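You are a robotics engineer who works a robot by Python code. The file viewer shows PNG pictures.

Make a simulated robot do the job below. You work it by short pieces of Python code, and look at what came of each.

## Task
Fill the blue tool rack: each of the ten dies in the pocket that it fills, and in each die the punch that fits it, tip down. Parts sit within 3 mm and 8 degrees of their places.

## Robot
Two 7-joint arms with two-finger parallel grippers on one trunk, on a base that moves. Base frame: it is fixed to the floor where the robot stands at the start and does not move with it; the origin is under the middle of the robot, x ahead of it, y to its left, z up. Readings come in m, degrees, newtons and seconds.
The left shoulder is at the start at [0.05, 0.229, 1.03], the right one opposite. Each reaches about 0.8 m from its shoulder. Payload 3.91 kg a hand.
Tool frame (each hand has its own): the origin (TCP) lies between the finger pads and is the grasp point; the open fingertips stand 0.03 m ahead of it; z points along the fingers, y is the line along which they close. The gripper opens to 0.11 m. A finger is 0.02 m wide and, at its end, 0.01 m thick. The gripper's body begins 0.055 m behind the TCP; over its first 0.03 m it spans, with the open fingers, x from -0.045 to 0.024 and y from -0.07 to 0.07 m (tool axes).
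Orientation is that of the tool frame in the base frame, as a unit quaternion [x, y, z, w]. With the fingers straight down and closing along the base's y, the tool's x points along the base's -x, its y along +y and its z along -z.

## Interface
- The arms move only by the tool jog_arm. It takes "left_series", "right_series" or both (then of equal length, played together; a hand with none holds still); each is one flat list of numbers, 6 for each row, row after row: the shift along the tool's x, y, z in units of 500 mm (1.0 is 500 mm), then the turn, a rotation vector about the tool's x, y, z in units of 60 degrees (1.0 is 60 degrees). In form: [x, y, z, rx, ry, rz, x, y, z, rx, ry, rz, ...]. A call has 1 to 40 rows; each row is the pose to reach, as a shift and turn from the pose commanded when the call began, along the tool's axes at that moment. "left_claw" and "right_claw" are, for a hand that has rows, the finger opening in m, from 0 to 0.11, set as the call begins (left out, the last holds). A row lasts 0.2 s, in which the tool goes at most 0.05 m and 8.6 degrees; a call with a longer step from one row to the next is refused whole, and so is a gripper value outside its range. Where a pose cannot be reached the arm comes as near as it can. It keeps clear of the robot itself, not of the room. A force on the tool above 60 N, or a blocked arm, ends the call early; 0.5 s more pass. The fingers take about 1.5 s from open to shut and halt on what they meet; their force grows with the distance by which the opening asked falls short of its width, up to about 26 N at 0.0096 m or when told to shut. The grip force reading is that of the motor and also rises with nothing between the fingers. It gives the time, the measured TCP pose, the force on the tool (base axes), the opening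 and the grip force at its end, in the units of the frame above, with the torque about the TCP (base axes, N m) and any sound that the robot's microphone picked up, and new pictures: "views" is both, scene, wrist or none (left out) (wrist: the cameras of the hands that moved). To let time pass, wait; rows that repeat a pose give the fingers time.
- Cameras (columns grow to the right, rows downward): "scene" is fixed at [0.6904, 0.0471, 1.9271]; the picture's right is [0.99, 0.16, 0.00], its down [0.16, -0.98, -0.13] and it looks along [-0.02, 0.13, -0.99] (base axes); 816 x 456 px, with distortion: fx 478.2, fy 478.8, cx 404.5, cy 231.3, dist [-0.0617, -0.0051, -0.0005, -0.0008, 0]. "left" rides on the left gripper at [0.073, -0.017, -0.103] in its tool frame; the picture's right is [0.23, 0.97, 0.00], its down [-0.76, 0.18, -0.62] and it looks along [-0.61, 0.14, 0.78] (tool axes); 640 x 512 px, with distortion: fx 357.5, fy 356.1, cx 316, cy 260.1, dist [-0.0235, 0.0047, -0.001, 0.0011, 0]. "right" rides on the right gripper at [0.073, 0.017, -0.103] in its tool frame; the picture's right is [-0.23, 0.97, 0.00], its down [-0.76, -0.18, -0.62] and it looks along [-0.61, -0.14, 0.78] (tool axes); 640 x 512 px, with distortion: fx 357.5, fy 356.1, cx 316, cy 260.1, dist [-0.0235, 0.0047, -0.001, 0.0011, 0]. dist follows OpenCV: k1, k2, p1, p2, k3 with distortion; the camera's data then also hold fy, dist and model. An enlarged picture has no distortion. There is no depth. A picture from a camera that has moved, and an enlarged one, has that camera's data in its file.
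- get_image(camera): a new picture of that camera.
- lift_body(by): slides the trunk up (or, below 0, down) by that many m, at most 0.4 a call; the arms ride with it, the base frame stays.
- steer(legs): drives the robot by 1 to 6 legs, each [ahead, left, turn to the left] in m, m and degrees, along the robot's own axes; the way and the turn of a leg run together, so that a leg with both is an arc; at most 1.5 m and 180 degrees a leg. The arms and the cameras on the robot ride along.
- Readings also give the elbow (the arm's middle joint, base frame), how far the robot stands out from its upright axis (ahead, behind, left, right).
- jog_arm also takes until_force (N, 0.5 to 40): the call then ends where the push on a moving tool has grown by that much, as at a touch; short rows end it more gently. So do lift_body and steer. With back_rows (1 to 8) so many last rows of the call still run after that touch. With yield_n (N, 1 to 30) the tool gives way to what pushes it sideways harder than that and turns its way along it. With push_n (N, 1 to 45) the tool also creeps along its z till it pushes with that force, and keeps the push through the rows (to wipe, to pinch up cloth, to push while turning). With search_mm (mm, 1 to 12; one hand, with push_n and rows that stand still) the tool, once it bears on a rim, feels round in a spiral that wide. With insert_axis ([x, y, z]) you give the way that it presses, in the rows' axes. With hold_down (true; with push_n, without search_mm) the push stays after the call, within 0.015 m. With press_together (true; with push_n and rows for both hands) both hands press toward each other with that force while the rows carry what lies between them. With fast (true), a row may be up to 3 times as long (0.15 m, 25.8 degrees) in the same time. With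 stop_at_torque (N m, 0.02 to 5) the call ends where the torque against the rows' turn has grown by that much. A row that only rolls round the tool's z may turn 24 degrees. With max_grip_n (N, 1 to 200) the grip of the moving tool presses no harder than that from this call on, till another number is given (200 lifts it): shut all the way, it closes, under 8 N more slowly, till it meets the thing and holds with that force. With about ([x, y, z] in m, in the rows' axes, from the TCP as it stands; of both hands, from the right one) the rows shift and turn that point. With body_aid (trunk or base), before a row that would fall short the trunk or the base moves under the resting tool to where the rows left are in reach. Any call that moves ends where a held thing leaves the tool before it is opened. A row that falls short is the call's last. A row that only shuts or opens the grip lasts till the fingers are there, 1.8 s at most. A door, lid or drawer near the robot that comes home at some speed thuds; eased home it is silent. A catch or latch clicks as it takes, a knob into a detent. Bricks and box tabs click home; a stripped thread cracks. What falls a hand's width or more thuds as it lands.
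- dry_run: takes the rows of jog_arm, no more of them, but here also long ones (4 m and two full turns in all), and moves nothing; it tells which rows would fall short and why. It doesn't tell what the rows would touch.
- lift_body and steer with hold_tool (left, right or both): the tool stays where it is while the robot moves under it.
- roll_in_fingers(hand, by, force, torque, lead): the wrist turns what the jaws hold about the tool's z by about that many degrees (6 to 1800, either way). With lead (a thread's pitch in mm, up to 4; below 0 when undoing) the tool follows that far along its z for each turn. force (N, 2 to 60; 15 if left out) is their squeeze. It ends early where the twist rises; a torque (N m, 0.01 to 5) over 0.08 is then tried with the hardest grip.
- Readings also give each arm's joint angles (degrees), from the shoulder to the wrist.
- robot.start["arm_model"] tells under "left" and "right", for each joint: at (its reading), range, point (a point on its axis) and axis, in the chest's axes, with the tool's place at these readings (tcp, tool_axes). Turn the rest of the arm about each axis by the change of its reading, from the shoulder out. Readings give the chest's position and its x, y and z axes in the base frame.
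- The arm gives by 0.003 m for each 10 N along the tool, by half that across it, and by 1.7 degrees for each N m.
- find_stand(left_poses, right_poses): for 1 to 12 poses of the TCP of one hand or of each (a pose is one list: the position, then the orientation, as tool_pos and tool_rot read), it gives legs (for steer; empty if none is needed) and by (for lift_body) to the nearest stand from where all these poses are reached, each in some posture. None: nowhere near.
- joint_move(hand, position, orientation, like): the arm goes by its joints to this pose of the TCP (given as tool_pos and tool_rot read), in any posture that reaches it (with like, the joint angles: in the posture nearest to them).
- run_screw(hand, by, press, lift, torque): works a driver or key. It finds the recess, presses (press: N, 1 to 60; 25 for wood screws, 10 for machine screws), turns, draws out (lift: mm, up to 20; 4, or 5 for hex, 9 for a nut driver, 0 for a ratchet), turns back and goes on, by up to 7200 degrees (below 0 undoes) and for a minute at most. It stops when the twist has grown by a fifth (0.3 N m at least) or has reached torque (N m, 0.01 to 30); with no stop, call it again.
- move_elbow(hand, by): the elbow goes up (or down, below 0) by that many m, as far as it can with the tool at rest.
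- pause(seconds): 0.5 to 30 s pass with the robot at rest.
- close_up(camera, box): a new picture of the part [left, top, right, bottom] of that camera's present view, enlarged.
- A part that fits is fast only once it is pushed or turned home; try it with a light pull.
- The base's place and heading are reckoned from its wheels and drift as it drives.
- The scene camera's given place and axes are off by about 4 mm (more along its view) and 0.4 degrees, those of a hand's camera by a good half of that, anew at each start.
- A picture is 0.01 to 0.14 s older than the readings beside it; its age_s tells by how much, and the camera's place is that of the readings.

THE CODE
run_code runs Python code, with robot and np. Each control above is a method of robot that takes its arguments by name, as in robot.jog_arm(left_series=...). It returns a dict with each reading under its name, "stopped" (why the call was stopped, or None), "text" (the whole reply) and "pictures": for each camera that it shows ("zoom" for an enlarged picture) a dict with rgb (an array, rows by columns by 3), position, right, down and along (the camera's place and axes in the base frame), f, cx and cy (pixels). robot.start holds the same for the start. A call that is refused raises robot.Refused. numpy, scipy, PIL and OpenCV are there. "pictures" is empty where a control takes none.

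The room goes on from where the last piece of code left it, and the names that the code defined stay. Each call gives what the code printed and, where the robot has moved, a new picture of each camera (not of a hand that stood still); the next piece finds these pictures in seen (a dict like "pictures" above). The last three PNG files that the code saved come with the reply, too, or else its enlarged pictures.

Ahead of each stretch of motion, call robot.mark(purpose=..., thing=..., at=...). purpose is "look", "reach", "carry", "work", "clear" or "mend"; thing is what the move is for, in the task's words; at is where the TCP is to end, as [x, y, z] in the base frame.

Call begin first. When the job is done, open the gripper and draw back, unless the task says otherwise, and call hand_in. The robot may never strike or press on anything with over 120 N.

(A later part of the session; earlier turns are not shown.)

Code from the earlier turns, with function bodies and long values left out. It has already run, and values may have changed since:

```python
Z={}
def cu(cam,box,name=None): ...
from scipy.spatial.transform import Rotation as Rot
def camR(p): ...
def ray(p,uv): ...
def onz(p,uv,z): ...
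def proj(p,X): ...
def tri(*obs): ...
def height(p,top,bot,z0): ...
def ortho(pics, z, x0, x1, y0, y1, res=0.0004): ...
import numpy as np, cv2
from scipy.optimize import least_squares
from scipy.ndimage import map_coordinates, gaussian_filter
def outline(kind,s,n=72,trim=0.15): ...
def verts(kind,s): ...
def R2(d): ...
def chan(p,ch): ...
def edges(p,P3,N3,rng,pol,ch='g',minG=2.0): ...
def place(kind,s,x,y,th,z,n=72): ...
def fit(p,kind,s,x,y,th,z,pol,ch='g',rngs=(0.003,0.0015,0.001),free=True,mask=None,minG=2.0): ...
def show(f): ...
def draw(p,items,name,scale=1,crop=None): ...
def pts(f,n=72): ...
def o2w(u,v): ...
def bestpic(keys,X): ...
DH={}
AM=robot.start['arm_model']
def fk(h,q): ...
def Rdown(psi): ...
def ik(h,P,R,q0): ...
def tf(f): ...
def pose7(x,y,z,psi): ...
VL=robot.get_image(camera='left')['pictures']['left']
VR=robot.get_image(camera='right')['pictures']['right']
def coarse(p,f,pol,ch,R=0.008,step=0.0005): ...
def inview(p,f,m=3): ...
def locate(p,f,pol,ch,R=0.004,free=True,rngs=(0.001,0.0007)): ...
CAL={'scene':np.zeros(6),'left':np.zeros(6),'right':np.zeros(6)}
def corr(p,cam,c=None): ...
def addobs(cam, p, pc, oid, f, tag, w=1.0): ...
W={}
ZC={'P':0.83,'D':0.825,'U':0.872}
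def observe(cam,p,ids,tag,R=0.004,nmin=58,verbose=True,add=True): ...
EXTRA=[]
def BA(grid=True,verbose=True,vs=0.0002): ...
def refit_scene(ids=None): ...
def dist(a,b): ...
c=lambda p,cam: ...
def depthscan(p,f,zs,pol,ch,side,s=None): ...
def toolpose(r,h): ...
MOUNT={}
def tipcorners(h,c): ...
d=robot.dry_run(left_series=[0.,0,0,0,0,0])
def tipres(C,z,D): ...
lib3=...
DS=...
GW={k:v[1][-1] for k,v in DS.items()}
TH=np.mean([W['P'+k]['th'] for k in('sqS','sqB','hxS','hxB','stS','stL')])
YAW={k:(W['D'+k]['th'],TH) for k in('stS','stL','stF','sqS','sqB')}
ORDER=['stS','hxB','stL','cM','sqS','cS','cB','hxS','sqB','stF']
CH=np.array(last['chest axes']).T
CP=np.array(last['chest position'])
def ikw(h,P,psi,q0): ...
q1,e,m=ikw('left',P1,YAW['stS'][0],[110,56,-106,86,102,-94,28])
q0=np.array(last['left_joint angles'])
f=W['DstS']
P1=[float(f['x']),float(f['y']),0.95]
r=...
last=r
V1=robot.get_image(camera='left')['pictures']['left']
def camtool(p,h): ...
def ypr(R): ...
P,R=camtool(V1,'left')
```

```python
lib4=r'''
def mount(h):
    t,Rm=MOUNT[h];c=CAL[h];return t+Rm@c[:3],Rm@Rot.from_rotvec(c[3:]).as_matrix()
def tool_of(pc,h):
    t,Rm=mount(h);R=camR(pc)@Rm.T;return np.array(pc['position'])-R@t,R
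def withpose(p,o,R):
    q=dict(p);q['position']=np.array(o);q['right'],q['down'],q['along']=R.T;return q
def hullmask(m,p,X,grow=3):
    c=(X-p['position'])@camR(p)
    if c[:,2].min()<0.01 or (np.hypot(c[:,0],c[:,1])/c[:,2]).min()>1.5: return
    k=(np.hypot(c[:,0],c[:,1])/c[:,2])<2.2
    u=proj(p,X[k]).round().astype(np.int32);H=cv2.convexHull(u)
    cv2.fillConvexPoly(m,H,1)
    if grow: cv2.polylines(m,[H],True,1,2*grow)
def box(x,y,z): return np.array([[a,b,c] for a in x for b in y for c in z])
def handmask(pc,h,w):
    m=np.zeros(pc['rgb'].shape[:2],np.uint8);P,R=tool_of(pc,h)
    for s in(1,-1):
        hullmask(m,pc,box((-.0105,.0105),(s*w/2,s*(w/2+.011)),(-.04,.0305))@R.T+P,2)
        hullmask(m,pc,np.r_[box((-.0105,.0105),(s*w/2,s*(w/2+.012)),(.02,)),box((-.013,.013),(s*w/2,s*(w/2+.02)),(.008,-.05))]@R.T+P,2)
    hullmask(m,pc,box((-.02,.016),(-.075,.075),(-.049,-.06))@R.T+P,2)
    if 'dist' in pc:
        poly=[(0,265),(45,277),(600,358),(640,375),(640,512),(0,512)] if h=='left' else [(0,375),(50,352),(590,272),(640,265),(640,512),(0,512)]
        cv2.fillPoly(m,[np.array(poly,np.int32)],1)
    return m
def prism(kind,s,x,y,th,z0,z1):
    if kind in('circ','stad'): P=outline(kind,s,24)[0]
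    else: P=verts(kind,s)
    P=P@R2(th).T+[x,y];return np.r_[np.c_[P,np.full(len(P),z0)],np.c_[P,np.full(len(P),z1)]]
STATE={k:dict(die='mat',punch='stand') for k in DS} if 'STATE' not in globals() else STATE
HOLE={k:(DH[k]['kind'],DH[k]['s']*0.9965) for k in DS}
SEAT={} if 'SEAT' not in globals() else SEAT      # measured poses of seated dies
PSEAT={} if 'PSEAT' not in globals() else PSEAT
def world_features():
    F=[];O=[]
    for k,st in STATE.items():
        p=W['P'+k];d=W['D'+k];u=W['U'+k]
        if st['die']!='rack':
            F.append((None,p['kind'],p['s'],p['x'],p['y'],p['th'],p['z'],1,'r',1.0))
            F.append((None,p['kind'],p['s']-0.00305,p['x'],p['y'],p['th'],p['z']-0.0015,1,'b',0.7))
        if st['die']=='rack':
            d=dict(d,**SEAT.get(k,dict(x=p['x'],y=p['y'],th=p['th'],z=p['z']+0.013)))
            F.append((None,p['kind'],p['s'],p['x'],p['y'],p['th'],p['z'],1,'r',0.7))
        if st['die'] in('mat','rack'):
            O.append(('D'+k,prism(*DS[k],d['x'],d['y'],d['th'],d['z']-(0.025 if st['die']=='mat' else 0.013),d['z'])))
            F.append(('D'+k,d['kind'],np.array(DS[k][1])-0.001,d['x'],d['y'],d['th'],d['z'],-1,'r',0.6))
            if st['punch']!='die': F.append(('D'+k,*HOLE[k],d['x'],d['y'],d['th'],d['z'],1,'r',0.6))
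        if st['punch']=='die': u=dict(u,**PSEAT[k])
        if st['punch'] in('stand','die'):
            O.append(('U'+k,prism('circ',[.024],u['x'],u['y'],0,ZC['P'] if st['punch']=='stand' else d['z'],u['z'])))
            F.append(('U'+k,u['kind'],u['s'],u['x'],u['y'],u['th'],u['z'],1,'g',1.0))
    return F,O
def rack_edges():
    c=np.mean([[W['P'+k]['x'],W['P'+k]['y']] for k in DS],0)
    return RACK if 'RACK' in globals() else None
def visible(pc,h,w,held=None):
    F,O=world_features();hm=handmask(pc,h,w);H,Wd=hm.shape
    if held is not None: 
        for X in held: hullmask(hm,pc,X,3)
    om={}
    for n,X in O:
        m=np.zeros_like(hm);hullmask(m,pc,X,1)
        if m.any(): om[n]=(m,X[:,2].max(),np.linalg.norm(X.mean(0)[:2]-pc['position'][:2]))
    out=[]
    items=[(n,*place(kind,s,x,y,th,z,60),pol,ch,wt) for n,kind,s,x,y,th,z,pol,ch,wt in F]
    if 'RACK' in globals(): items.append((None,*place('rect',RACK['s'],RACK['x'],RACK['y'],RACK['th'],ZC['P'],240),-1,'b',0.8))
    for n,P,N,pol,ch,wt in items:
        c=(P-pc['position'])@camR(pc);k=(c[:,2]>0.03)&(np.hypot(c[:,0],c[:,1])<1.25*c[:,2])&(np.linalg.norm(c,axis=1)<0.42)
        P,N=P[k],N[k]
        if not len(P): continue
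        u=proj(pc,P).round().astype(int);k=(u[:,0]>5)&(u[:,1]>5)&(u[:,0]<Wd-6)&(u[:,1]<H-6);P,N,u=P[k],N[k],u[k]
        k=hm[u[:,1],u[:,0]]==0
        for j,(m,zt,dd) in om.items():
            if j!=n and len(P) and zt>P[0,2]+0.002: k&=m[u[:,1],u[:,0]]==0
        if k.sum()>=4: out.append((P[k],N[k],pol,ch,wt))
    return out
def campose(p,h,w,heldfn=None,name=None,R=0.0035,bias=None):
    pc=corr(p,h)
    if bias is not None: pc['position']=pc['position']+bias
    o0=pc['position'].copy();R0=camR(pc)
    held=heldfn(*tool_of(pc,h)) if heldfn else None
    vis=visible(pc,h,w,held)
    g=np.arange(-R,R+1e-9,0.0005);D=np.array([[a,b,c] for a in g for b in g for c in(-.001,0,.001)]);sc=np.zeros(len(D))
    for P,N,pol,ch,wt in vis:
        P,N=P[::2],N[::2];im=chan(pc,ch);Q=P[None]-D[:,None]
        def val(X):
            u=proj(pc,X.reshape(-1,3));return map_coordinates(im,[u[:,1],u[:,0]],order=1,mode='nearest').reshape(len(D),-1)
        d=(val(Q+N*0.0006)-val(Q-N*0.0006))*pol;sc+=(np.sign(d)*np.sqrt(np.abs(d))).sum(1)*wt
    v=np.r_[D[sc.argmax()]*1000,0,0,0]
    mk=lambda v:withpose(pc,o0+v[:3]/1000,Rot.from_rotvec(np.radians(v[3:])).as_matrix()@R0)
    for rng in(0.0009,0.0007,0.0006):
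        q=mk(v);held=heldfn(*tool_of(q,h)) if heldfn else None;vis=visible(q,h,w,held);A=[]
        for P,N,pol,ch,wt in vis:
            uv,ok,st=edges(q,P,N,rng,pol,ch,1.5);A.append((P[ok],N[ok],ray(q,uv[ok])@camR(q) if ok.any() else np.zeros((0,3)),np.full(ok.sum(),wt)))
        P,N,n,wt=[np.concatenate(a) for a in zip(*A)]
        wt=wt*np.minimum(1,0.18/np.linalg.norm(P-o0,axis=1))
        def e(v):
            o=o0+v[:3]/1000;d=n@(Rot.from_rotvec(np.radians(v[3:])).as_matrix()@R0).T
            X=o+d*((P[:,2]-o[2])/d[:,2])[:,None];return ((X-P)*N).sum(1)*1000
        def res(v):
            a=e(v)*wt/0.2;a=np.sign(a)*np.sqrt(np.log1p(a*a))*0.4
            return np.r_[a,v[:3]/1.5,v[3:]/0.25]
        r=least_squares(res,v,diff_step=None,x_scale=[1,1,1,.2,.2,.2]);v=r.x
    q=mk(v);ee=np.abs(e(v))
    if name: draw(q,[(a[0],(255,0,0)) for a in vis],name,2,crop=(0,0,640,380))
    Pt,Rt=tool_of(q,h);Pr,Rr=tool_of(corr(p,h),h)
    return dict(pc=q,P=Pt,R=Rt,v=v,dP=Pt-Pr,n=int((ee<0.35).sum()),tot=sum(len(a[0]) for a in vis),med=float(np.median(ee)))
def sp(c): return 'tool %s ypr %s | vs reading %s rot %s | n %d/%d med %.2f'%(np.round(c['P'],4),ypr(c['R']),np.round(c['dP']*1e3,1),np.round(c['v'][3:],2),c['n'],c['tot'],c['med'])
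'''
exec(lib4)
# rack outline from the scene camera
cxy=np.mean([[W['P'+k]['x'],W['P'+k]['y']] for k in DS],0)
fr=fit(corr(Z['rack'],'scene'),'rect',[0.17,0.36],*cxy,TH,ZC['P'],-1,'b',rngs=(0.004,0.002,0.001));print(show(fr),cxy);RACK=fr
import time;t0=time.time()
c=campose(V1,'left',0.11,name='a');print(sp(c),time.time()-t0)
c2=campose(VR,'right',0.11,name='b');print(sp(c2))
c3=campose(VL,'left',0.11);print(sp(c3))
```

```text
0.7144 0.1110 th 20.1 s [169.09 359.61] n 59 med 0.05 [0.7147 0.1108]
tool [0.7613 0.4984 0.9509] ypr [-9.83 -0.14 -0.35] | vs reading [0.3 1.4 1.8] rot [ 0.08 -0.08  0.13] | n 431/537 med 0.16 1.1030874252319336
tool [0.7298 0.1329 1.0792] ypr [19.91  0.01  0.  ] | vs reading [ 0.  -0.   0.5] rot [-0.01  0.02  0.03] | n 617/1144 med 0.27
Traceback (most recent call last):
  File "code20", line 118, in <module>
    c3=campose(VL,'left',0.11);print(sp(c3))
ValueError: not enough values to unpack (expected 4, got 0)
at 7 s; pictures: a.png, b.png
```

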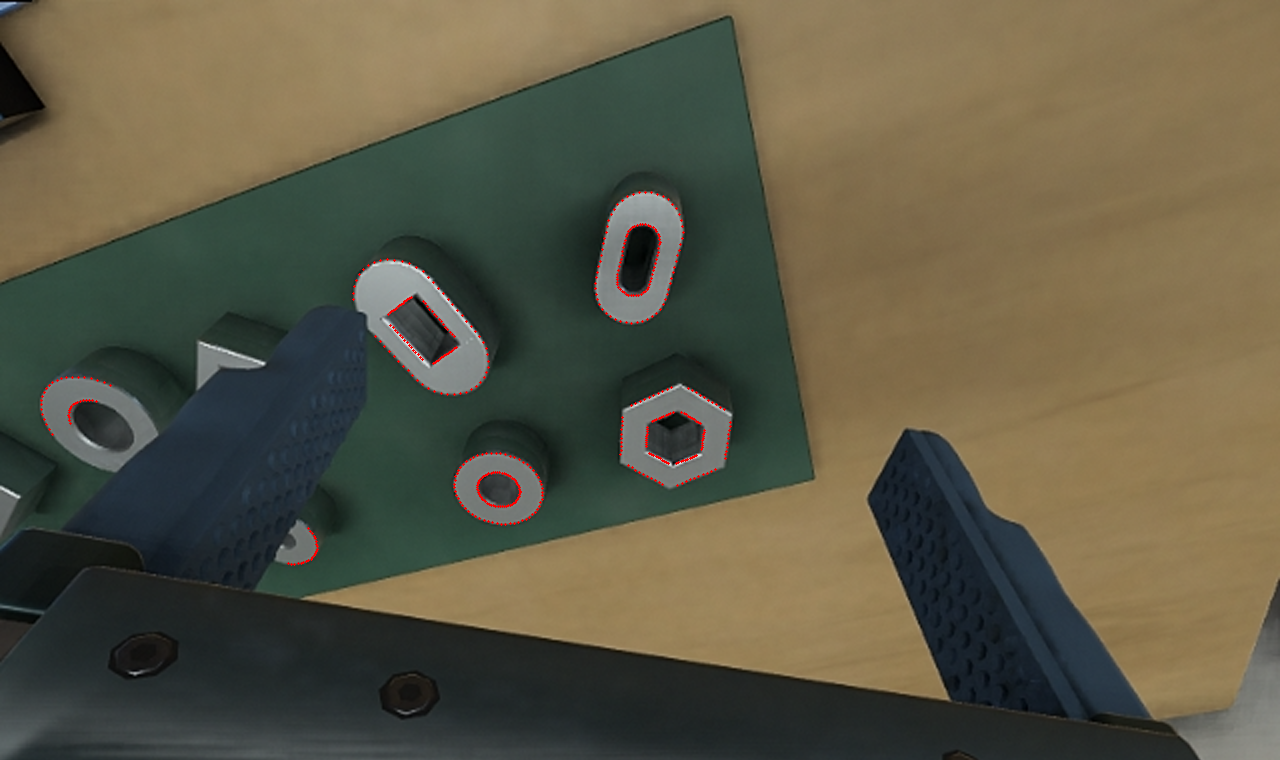

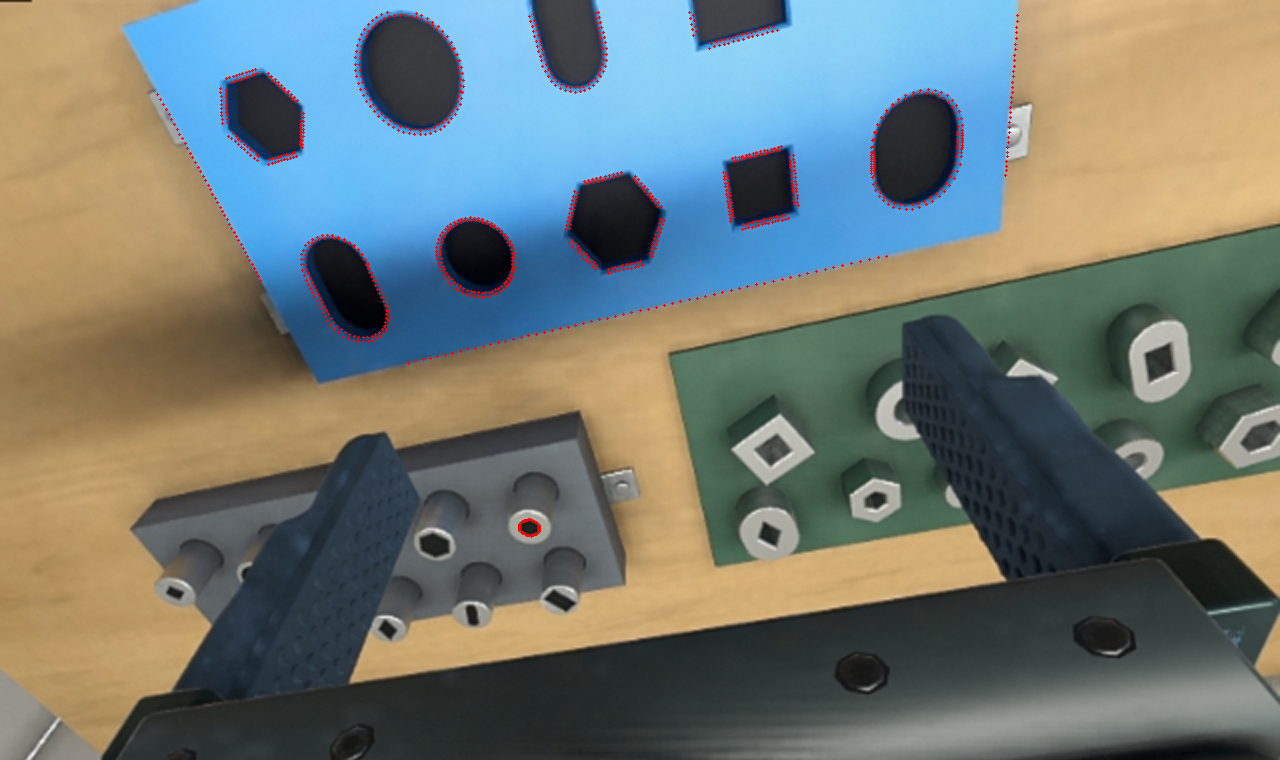

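```python
lib5=r'''
from scipy.spatial.transform import Slerp
def sstep(t): t=np.clip(t,0,1);return t*t*(3-2*t)
def series(h,poses):
    P0,R0=CMD[h];out=[]
    for P,R in poses: out+=list(R0.T@(P-P0)/0.5)+list(np.degrees(Rot.from_matrix(R0.T@R).as_rotvec())/60)
    return [float(a) for a in out]
def line(P0,R0,P1,R1,n,ease=True):
    t=np.arange(1,n+1)/n;t=sstep(t) if ease else t;sl=Slerp([0,1],Rot.from_matrix([R0,R1]))
    return [(P0+(P1-P0)*a,sl(a).as_matrix()) for a in t]
def arc(P0,R0,P1,R1,zs0,zs1,zc,vmax=0.2,acc=0.35,dec=0.22):
    """straight up to zs0, round over at zc, straight down from zs1"""
    d=P1[:2]-P0[:2];L=np.linalg.norm(d);u=d/max(L,1e-9);rh=min(0.07,L/2);t=np.linspace(0,1,30)[:,None]
    zs0=max(zs0,P0[2]);zs1=max(zs1,P1[2])
    bez=lambda a,b,c:(1-t)**2*np.array(a)+2*t*(1-t)*np.array(b)+t*t*np.array(c)
    Q=np.r_[[[0,P0[2]]],bez([0,zs0],[0,zc],[rh,zc]),bez([L-rh,zc],[L,zc],[L,zs1]),[[L,P1[2]]]]
    s=np.r_[0,np.cumsum(np.linalg.norm(np.diff(Q,axis=0),axis=1)+1e-9)];S=s[-1]
    ang=np.degrees(Rot.from_matrix(R0.T@R1).magnitude());vmax=min(vmax,0.2*5*7.5*L/max(ang*1.5,1e-6)/1.0*5 if False else 37*L/max(ang*1.5,1e-6))
    g=np.linspace(0,S,400);v=np.minimum(vmax,np.minimum(np.sqrt(2*acc*(g+2e-4)),np.sqrt(2*dec*(S-g+2e-4))))
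    tt=np.r_[0,np.cumsum(np.diff(g)/((v[1:]+v[:-1])/2))];n=int(np.ceil(tt[-1]/0.2));sl=Slerp([0,1],Rot.from_matrix([R0,R1]));out=[]
    for a in np.interp(np.arange(1,n+1)/n*tt[-1],tt,g):
        x=np.interp(a,s,Q[:,0]);z=np.interp(a,s,Q[:,1]);out.append((np.r_[P0[:2]+u*x,z],sl(float(sstep(x/L))).as_matrix()))
    return out
LOG=[]
def go(paths,claw={},**kw):
    global last
    a={}
    for h,ps in paths.items(): a[h+'_series']=series(h,ps)
    for h,w in claw.items(): a[h+'_claw']=float(w)
    r=robot.jog_arm(**a,**kw);last=r
    for h,ps in paths.items():
        CMD[h]=(ps[-1][0].copy(),ps[-1][1].copy())
        print('  t %.1f %s pos %s ypr %s F %s w %.4f g %.1f'%(r['t'],h,np.array(r[h+'_tool_pos']),ypr(toolpose(r,h)[1]),r[h+'_force'],r[h+'_width'],r[h+'_gripper_force']),'STOP: '+str(r['stopped']) if r['stopped'] else '',{k:r[k] for k in r if 'sound' in k or 'heard' in k} or '')
    LOG.append(r['text']);return r
def pic(h): return robot.get_image(camera=h)['pictures'][h]
'''
exec(lib5)
CMD={'left':(np.array(P1),Rdown(YAW['stS'][0])),'right':(np.array([0.7298,0.1330,1.0795]),Rdown(20.0))}
ERR={'left':c['P']-CMD['left'][0],'right':np.zeros(3)};print(ERR)
for k in DS:
    a=ikw('right',[W['U'+k]['x'],W['U'+k]['y'],0.88],10,[103,20,-103,71,-76,87,-130]);b=ikw('right',[W['P'+k]['x'],W['P'+k]['y'],0.90],10,[103,20,-103,71,-76,87,-100]);print(k,np.round(a[0]),round(a[1],2),np.round(b[0]),round(b[1],2))
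f=W['DstS'];Tg=np.array([f['x'],f['y'],ZC['D']+0.020])
pl=line(*CMD['left'],Tg-ERR['left'],Rdown(YAW['stS'][0]),12)
u=W['UsqS'];pr=line(*CMD['right'],np.array([u['x'],u['y'],0.98]),Rdown(10),12)
d=robot.dry_run(left_series=series('left',pl),right_series=series('right',pr));print(d['text'])
if 'every row is in reach' in d['text']:
    robot.mark(purpose='reach',thing='small oval die',at=Tg.tolist())
    r=go({'left':pl,'right':pr},claw={'left':GW['stS']+0.014,'right':0.04})
    V2=pic('left');c=campose(V2,'left',r['left_width'],name='a');print(sp(c),'target',Tg)
    print(r['text'])
```

```text
{'left': array([-0.0001,  0.0008,  0.0009]), 'right': array([0., 0., 0.])}
cS [ 104.   39. -103.   89.  -79.   86. -121.] 0.0 [111. -11. -95.  93. -70.  80. -68.] 0.0
cM [ 101.   37. -102.   70.  -80.   88. -138.] 0.0 [ 112.   28. -102.  114.  -73.   81.  -87.] 0.0
cB [ 104.   46. -103.   89.  -80.   87. -128.] 0.0 [ 114.   29. -100.  130.  -72.   78.  -73.] 0.0
sqS [ 103.   52. -102.   87.  -82.   89. -136.] 0.0 [ 110.    2. -100.   94.  -70.   80.  -82.] 0.0
sqB [ 101.   42. -102.   68.  -81.   89. -145.] 0.0 [113.   1. -97. 108. -70.  77. -67.] 0.0
hxS [ 104.   22. -103.   82.  -76.   84. -111.] 0.0 [ 114.   45. -101.  136.  -73.   82.  -81.] 0.0
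hxB [ 104.   30. -103.   87.  -78.   85. -116.] 0.0 [ 111.   15. -101.  106.  -71.   79.  -83.] 0.0
stS [ 101.   23. -103.   67.  -77.   87. -127.] 0.0 [114.  14. -99. 120. -70.  77. -69.] 0.0
stL [ 101.   14. -102.   62.  -76.   86. -123.] 0.0 [ 112.   42. -103.  120.  -75.   84.  -94.] 0.0
stF [ 101.   30. -102.   70.  -78.   87. -131.] 0.0 [107. -10. -97.  79. -71.  83. -82.] 0.0
every row is in reach
  t 9.7 left pos [0.762  0.497  0.8449] ypr [-9.87 -0.1   0.12] F [0.7, 1.1, 0.9] w 0.0378 g 0.1  
  t 9.7 right pos [ 0.993  -0.1237  0.9793] ypr [ 9.87 -0.01  0.11] F [-0.8, -0.6, 0.0] w 0.0399 g 0.0  
tool [0.7608 0.4971 0.845 ] ypr [-9.82 -0.13  0.04] | vs reading [1.  0.4 0.4] rot [-0.03 -0.    0.08] | n 171/218 med 0.13 target [0.7613 0.4976 0.8461]
t: 9.7
left_tool_pos: [0.762, 0.497, 0.8449]
left_tool_rot: [0.086, 0.996, 0.001, -0.001]
left_force: [0.7, 1.1, 0.9]
left_torque: [0.0, -0.02, -0.02]
left_width: 0.0378
left_gripper_force: 0.1
left_joint angles: [100.7, 56.6, -104.7, 86.5, 96.2, -85.0, -1.1]
left_elbow: [0.4629, 0.5226, 1.0614]
right_tool_pos: [0.993, -0.1237, 0.9793]
right_tool_rot: [-0.086, 0.996, 0.001, 0.0]
right_force: [-0.8, -0.6, 0.0]
right_torque: [0.02, 0.01, -0.01]
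right_width: 0.0399
right_gripper_force: 0.0
right_joint angles: [107.2, 50.0, -90.7, 81.9, -80.5, 103.8, -136.9]
right_elbow: [0.8027, -0.3448, 1.0977]
left joints allow a turn about the tool's z of: [170.0, -170.0]
right joints allow a turn about the tool's z of: [310.0, -30.0]
trunk travel left (down, up): [-0.25, 0.253]
robot x, y, heading: [0.4052, -0.0036, 20.1]
stands out: [0.557, 0.295, 0.542, 0.515]
chest position: [0.4075, -0.0058, 1.0313]
chest axes: [[0.9395, 0.3426, 0.0], [-0.3426, 0.9395, 0.0], [0.0, 0.0, 1.0]]
at 10 s; pictures: scene, right, left, a.png
```

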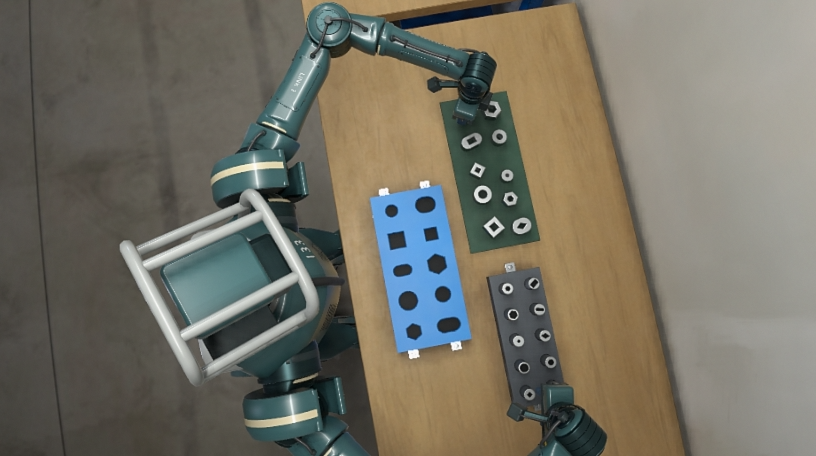

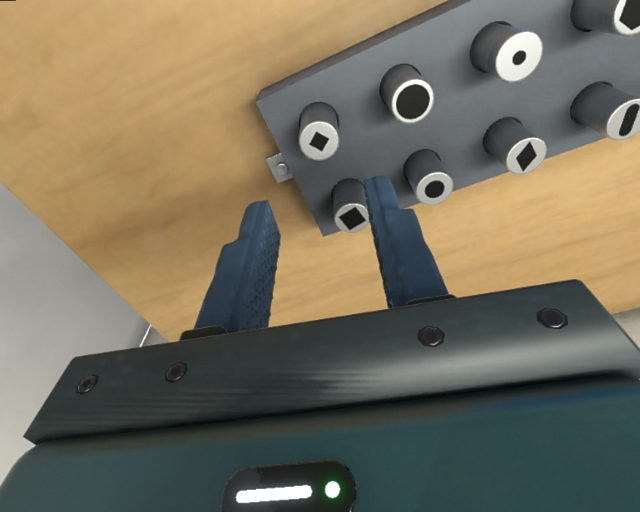

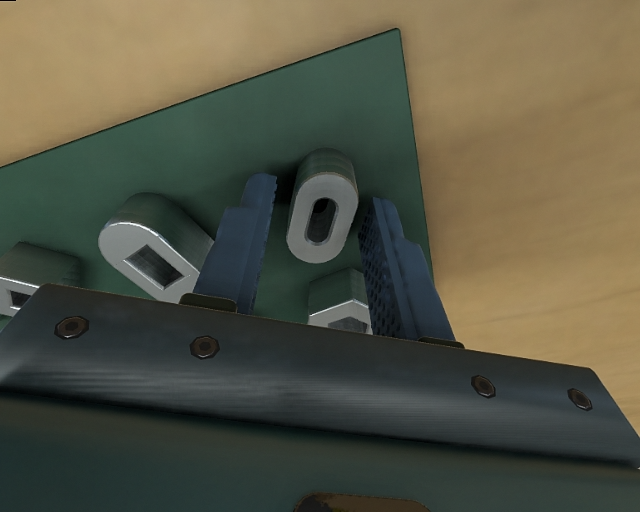

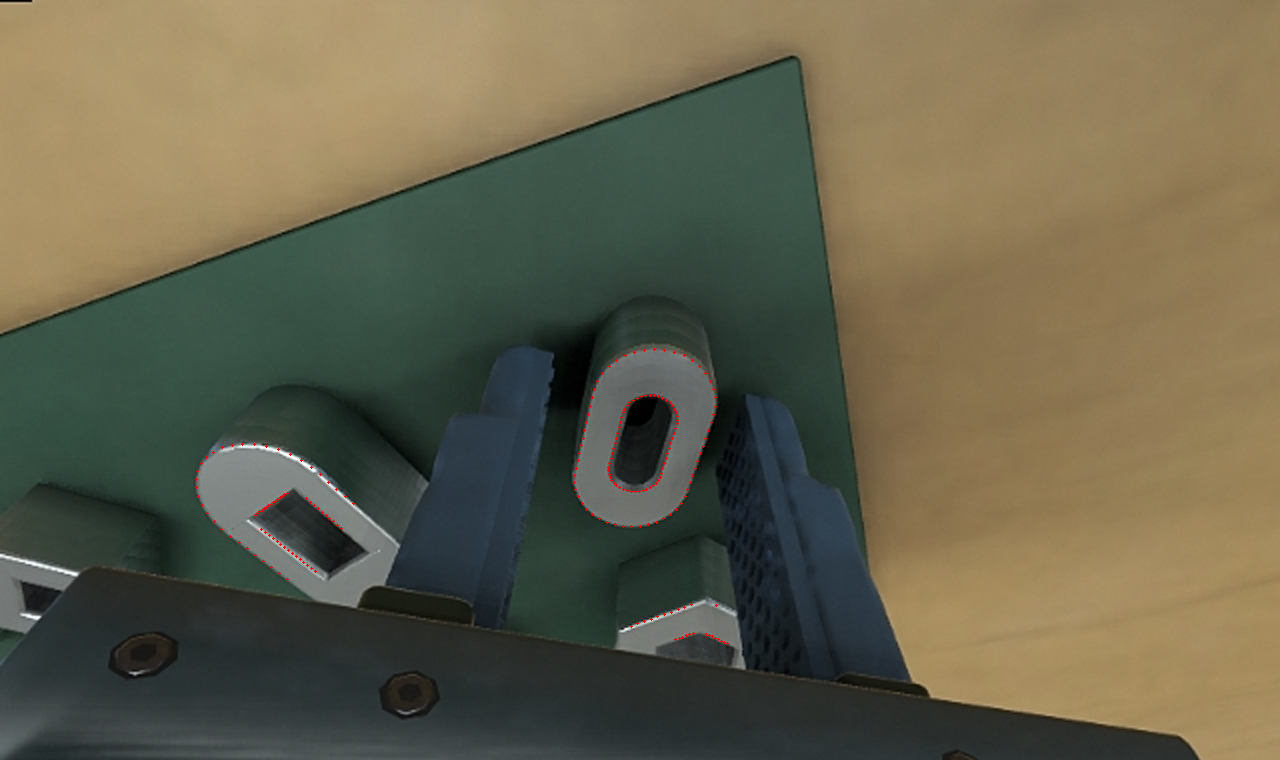

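```python
lib6=r'''
def zoompic(h,c,boxx=None):
    z=cu(h,boxx or [210,120,430,296]);corr(z,h)
    return withpose(z,c['pc']['position'],camR(c['pc']))
def fit_top(zp,h,w,parts,x,y,th,z,zsd=0.5,name=None,R=0.002,round_=False,usehand=True):
    """parts: (kind,size,pol,ch,weight); common centre, angle and height"""
    hm=handmask(zp,h,w) if usehand else np.zeros(zp['rgb'].shape[:2],np.uint8);H,Wd=hm.shape
    def vis(P):
        u=proj(zp,P).round().astype(int);k=(u[:,0]>5)&(u[:,1]>5)&(u[:,0]<Wd-6)&(u[:,1]<H-6);k[k]=hm[u[k,1],u[k,0]]==0;return k
    g=np.arange(-R,R+1e-9,0.0004);D=np.array([[a,b,0] for a in g for b in g]);sc=np.zeros(len(D))
    for kind,s,pol,ch,wt in parts:
        P,N=place(kind,s,x,y,th,z,48);k=vis(P);P,N=P[k],N[k]
        if not len(P): continue
        im=chan(zp,ch);Q=P[None]+D[:,None]
        def val(X):
            u=proj(zp,X.reshape(-1,3));return map_coordinates(im,[u[:,1],u[:,0]],order=1,mode='nearest').reshape(len(D),-1)
        d=(val(Q+N*0.0006)-val(Q-N*0.0006))*pol;sc+=(np.sign(d)*np.sqrt(np.abs(d))).sum(1)*wt
    v=np.r_[D[sc.argmax()][:2]*1000,0,0,np.zeros(len(parts))];o=np.array(zp['position'])
    def sh(v,j): return place(parts[j][0],np.array(parts[j][1])+v[4+j]/1000,x+v[0]/1000,y+v[1]/1000,th+v[2],z+v[3]/1000,96)
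    for rng in(0.0012,0.0008,0.0006):
        A=[]
        for j,(kind,s,pol,ch,wt) in enumerate(parts):
            P,N=sh(v,j);uv,ok,st=edges(zp,P,N,rng,pol,ch,1.5);ok&=vis(P);A.append((ray(zp,uv),ok))
        def e(v):
            out=[]
            for j,(d,ok) in enumerate(A):
                P,N=sh(v,j);X=o+d*((P[:,2]-o[2])/d[:,2])[:,None];out.append(((X-P)*N).sum(1)[ok]*1000*parts[j][4])
            return np.concatenate(out)
        def res(v):
            a=e(v)/0.25;a=np.sign(a)*np.sqrt(np.log1p(a*a))*0.4
            return np.r_[a,v[:2]/5,v[2]/(0.01 if round_ else 10),v[3]/zsd,v[4:]/0.3]
        v=least_squares(res,v).x
    ee=np.abs(e(v))
    if name: draw(zp,[(sh(v,j)[0][vis(sh(v,j)[0])],(255,0,0)) for j in range(len(parts))],name,1)
    return dict(x=x+v[0]/1000,y=y+v[1]/1000,th=th+v[2],z=z+v[3]/1000,ds=v[4:],n=int((ee<0.35).sum()),tot=len(ee),med=float(np.median(ee)))
def dieparts(k): return [(DS[k][0],np.array(DS[k][1])-0.001,-1,'r',1.0),(*HOLE[k],1,'r',1.0)]
def yawof(R): return np.degrees(np.arctan2(-R[1,0],-R[0,0]))
def wrap(a,m): return (a+m/2)%m-m/2
SYM={'cS':0,'cM':0,'cB':0,'sqS':90,'sqB':90,'hxS':60,'hxB':60,'stS':180,'stL':180,'stF':180}
HELD={}
def ft(f): return '%.4f %.4f %.4f th %.1f ds %s n %d/%d med %.2f'%(f['x'],f['y'],f['z'],f['th'],np.round(f['ds'],2),f['n'],f['tot'],f['med'])
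def heldfn_die(k):
    def fn(P,R):
        X=P+R@HELD['off'];return [prism(*DS[k],X[0],X[1],yawof(R)+HELD['dth'],X[2]-0.025,X[2])]
    return fn
def grip_die(k,c0):
    h='left';r=go({h:[CMD[h]]},claw={h:0.0});w=r[h+'_width']
    STATE[k]['die']='hand';d=W['D'+k]
    off=c0['R'].T@(np.array([d['x'],d['y'],d['z']])-c0['P']);print('  off before grip',np.round(off*1e3,1));off[1]=0
    HELD.update(off=off,dth=d['th']-YAW[k][0])
    X=c0['P']+c0['R']@off;zp=zoompic(h,c0)
    f=fit_top(zp,h,w,dieparts(k),X[0],X[1],yawof(c0['R'])+HELD['dth'],X[2],zsd=0.2,name='g',round_=SYM[k]==0)
    HELD.update(off=c0['R'].T@(np.array([f['x'],f['y'],f['z']])-c0['P']),dth=f['th']-yawof(c0['R']),w=w,pre=off)
    print('  in grip',np.round(HELD['off']*1e3,2),'dth %.1f'%HELD['dth'],ft(f))
    return abs(w-GW[k])<0.004
'''
exec(lib6)
robot.mark(purpose='reach',thing='small oval die',at=Tg.tolist())
print(grip_die('stS',c));print(last['text'][:400])
VR2=pic('right');cr=campose(VR2,'right',0.04,name='b');print(sp(cr),CMD['right'][0])
```

```text
t 10.5 left pos [0.7621 0.4971 0.845 ] ypr [-9.87 -0.1   0.12] F [0.8, 0.4, 0.3] w 0.0235 g 25.9  
  off before grip [-0.5  0.6 18.9]
  in grip [-0.37  0.31 18.94] dth -0.2 0.7612 0.4974 0.8261 th -10.0 ds [0.01 0.08] n 122/135 med 0.02
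True
t: 10.5
left_tool_pos: [0.7621, 0.4971, 0.845]
left_tool_rot: [0.086, 0.996, 0.001, -0.001]
left_force: [0.8, 0.4, 0.3]
left_mean force: [0.04, 0.0, 0.16]
left_torque: [-0.04, 0.0, -0.01]
left_width: 0.0235
left_gripper_force: 25.9
left_joint angles: [100.7, 56.6, -104.7, 86.5, 96.2, -85.0, -1.1]
left_elbow: [0.4629, 0.5226, 1.0614]
right_tool_pos: [0.9928, -0.1234, 0.9796]
right_tool_rot: [-0.086
tool [ 0.9923 -0.1235  0.9791] ypr [9.8  0.15 0.09] | vs reading [ 0.2  0.3 -0.6] rot [ 0.02 -0.1  -0.06] | n 401/401 med 0.10 [ 0.9923 -0.124   0.98  ]
at 11 s; pictures: scene, left, g.png, b.png
```

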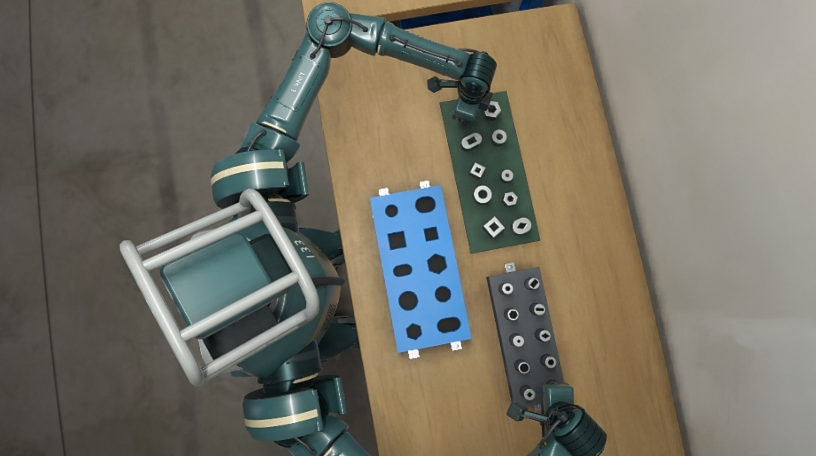

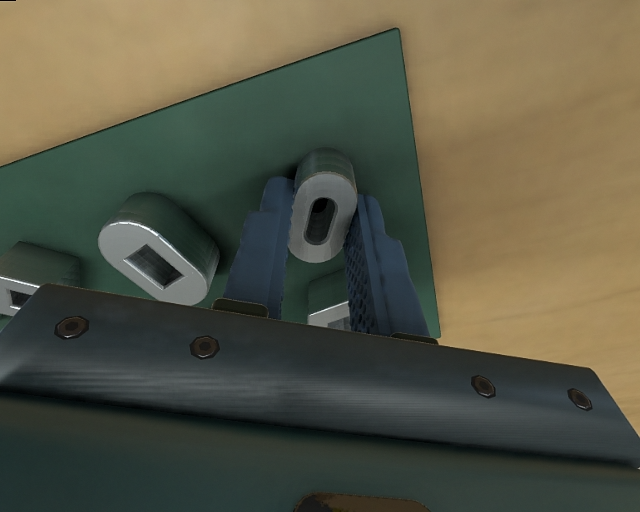

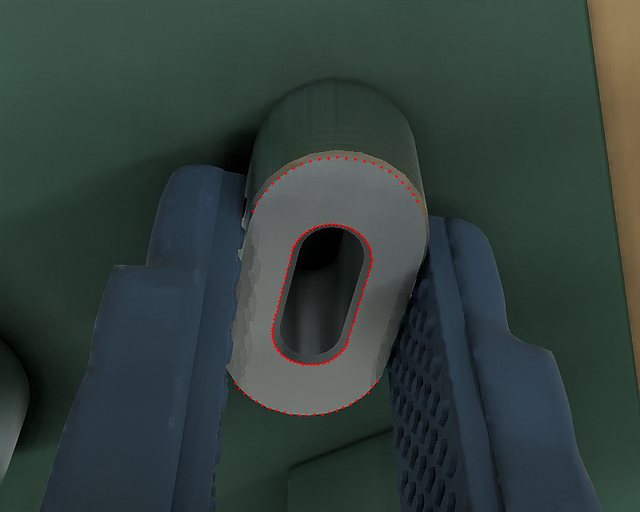

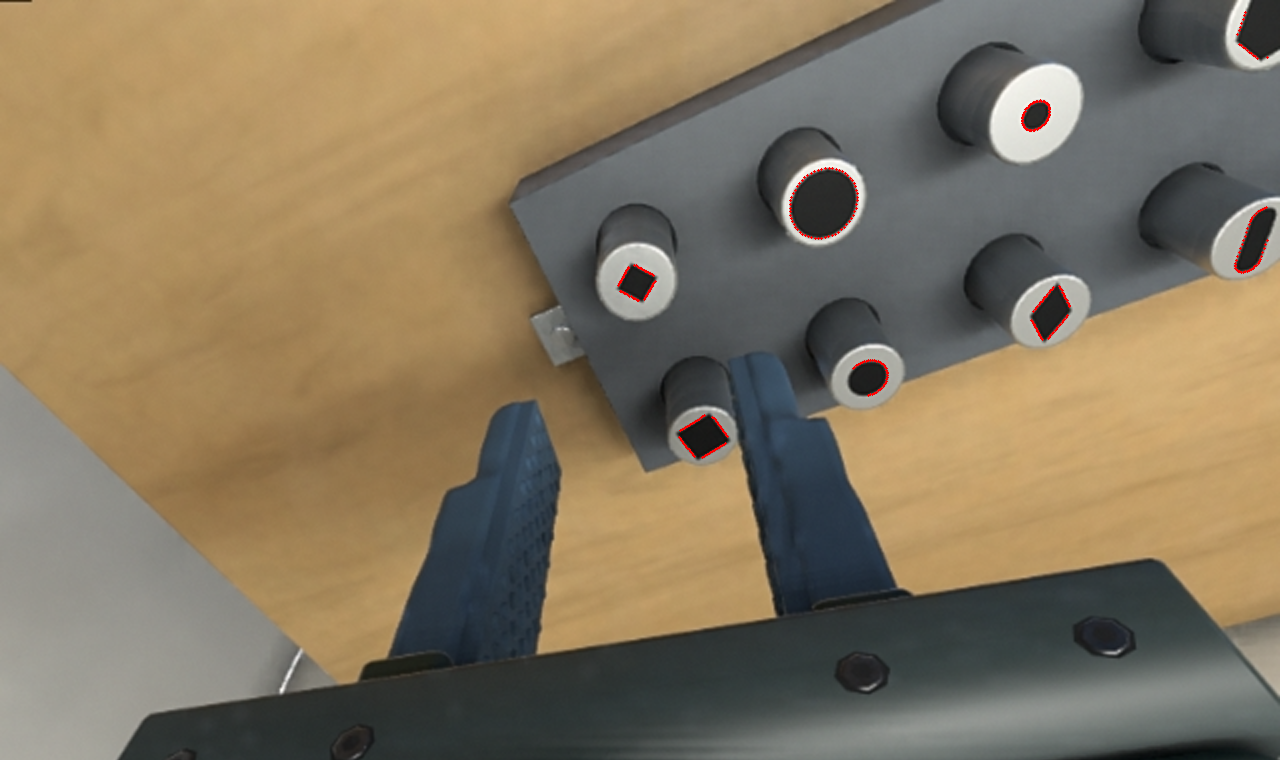

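```python
NAME={'stS':'small oval','stL':'long oval','stF':'wide oval','sqS':'small square','sqB':'large square','hxS':'small hexagon','hxB':'large hexagon','cS':'small round','cM':'middle round','cB':'large round'}
lib7=r'''
def die_target(k,gap):
    p=W['P'+k];psi=YAW[k][1]
    if SYM[k]: psi+=wrap(TH-(psi+HELD['dth']),SYM[k])
    R=Rdown(psi);return np.array([p['x'],p['y'],ZC['P']+gap+0.025])-R@HELD['off'],R
def carry_die(k):
    h='left';P,R=die_target(k,0.004)
    robot.mark(purpose='carry',thing=NAME[k]+' die',at=die_target(k,-0.012)[0].tolist())
    r=go({h:arc(*CMD[h],P-ERR[h],R,CMD[h][0][2]+0.02,P[2]+0.008,0.922)})
    return r['stopped'] is None
def measure_die(k,name='m'):
    h='left';w=last[h+'_width'];p=pic(h);c=campose(p,h,w,heldfn_die(k),name=name and name+'0');print('  '+sp(c))
    X=c['P']+c['R']@HELD['off'];zp=zoompic(h,c)
    f=fit_top(zp,h,w,dieparts(k),X[0],X[1],yawof(c['R'])+HELD['dth'],X[2],zsd=0.15,name=name,round_=SYM[k]==0)
    off=c['R'].T@(np.array([f['x'],f['y'],f['z']])-c['P']);pk=W['P'+k]
    B=np.array([f['x'],f['y'],f['z']])+c['R'][:,2]*0.025
    d=np.array([pk['x'],pk['y'],ZC['P']-0.012])-B;da=wrap(TH-f['th'],SYM[k]) if SYM[k] else 0.
    print('  die',ft(f),'| slip',np.round((off-HELD['off'])*1e3,2),'| to seat',np.round(d*1e3,2),'turn %.1f'%da,'| true-cmd',np.round((c['P']-CMD[h][0])*1e3,1))
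    return dict(c=c,f=f,d=d,da=da,slip=off-HELD['off'])
'''
exec(lib7)
ERR['left']=np.zeros(3)
if carry_die('stS'): m=measure_die('stS')
```

```text
t 14.1 left pos [0.6763 0.0965 0.8775] ypr [20.04  0.09  0.13] F [1.3, 0.4, -1.6] w 0.0235 g 26.4  
  tool [0.6775 0.0956 0.8774] ypr [20.25  0.26  0.19] | vs reading [0.7 0.  0.7] rot [-0.02 -0.1  -0.06] | n 635/737 med 0.11
  die 0.6781 0.0962 0.8584 th 20.0 ds [ 0.01 -0.06] n 121/133 med 0.07 | slip [-0.29  0.02  0.01] | to seat [ -1.11   0.9  -15.97] turn 0.2 | true-cmd [ 0.6 -1.2 -0. ]
at 14 s; pictures: scene, left, m0.png, m.png
```

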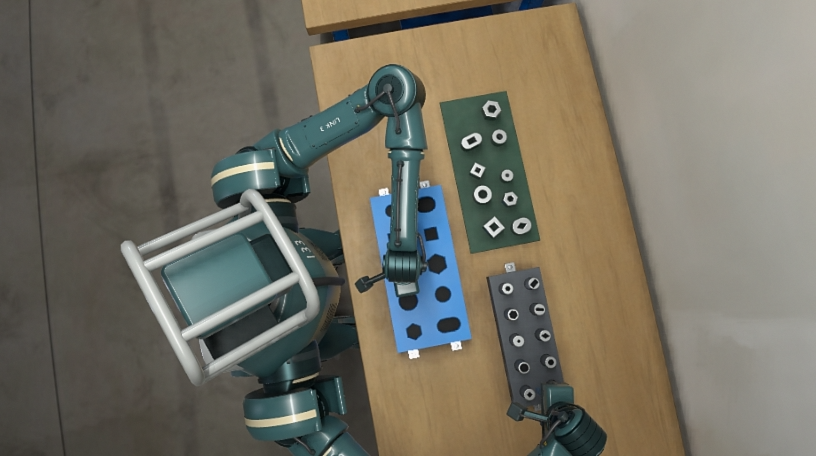

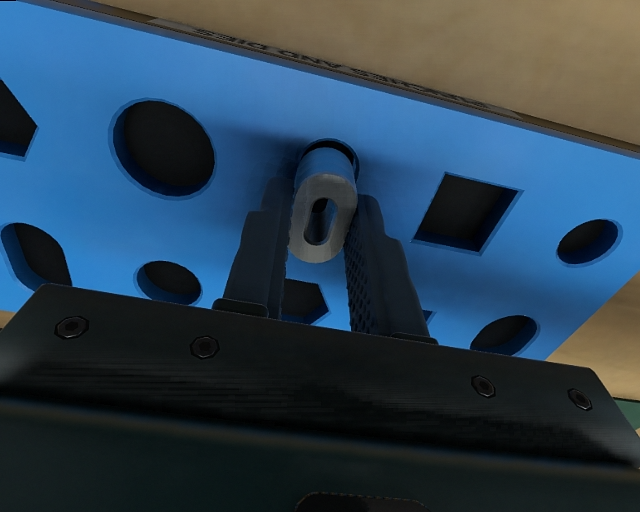

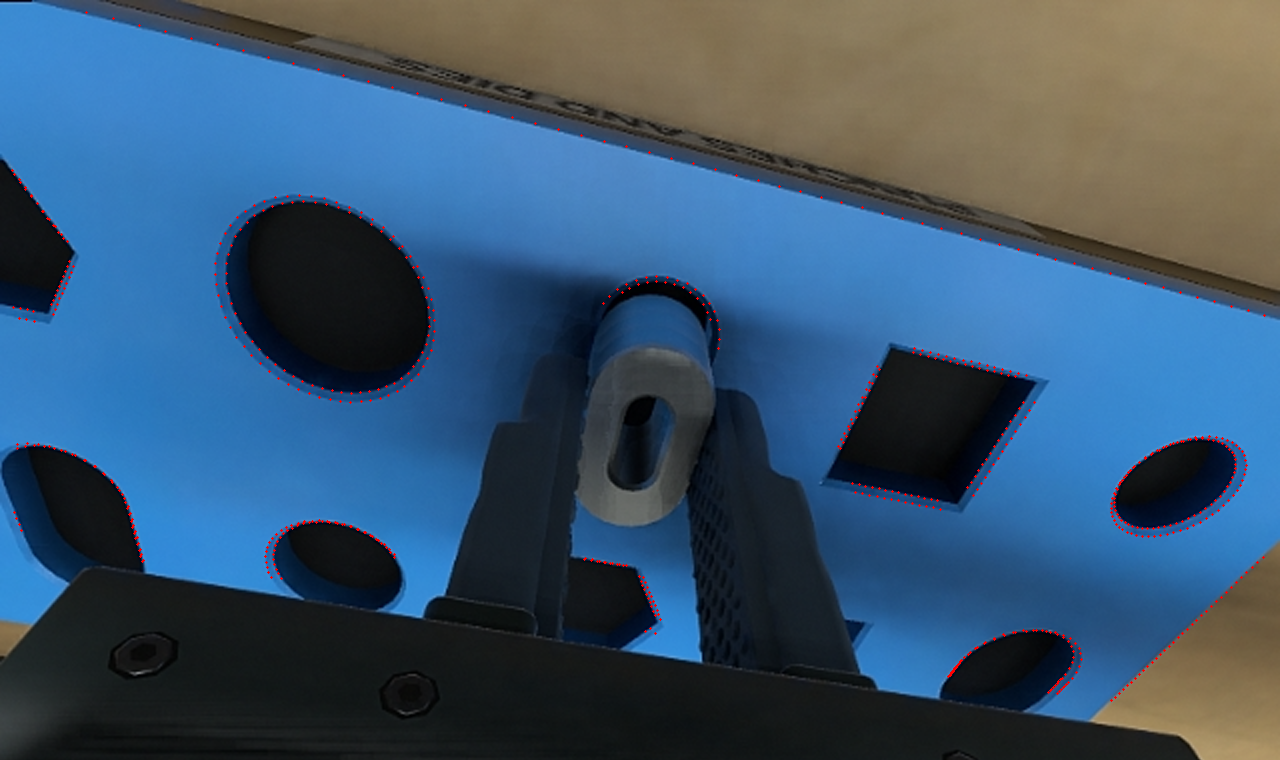

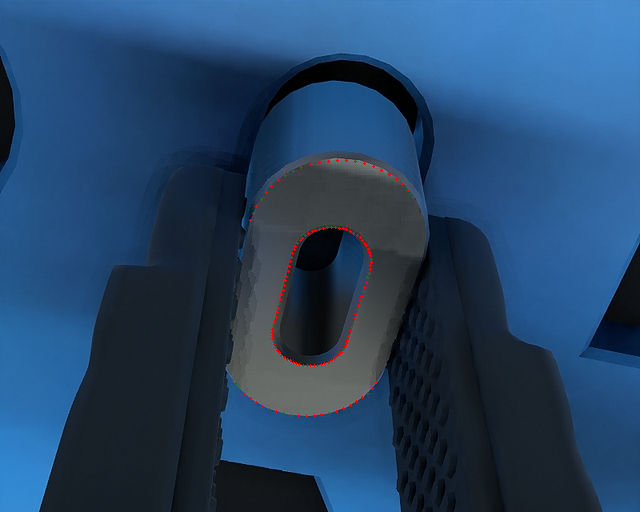

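```python
lib8=r'''
def sink(h,d,da,gap=0.004,extra=0.0003,step=0.004,uf=10):
    P0,R0=CMD[h];R1=Rot.from_euler('z',da,degrees=True).as_matrix()@R0;D=-d[2]+extra
    zs=[0.0012,0.0028];n=int(np.ceil((D-0.0028-0.0015)/step));zs+=list(np.linspace(0.0028,D-0.0015,n+1)[1:])+[D]
    r=go({h:[(P0+[d[0],d[1],-z],R1) for z in zs]},until_force=uf)
    return r
def seat_die(k,m):
    r=sink('left',m['d'],m['da'])
    m2=measure_die(k,'s');ok=r['stopped'] is None and m2['d'][2]>-0.0012
    return ok,m2
'''
exec(lib8)
robot.mark(purpose='carry',thing='small oval die',at=(m['c']['P']+m['d']).tolist())
ok,m2=seat_die('stS',m);print(ok);print(last['text'][:300])
```

```text
t 15.6 left pos [0.6768 0.0977 0.8617] ypr [20.51  0.21  0.15] F [0.4, 0.9, 1.0] w 0.0235 g 26.3  
  tool [0.6764 0.0968 0.862 ] ypr [20.71  0.28  0.21] | vs reading [ 0.1 -1.1 -0.7] rot [ 0.03 -0.13  0.01] | n 441/517 med 0.10
  die 0.6770 0.0975 0.8430 th 20.3 ds [ 0.06 -0.1 ] n 115/133 med 0.08 | slip [-0.27  0.06  0.  ] | to seat [ 0.02 -0.4  -0.56] turn -0.2 | true-cmd [ 0.6 -0.8  0.8]
True
t: 15.6
left_tool_pos: [0.6768, 0.0977, 0.8617]
left_tool_rot: [-0.178, 0.984, 0.001, 0.002]
left_force: [0.4, 0.9, 1.0]
left_torque: [0.0, 0.01, 0.01]
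left_width: 0.0235
left_gripper_force: 26.3
left_joint angles: [110.8, 15.0, -102.7, 122.6, 103.4, -73.7, 104.0]
left_elbow: [0.6244, 0.3808, 1.1305
at 16 s; pictures: scene, left, s0.png, s.png
```

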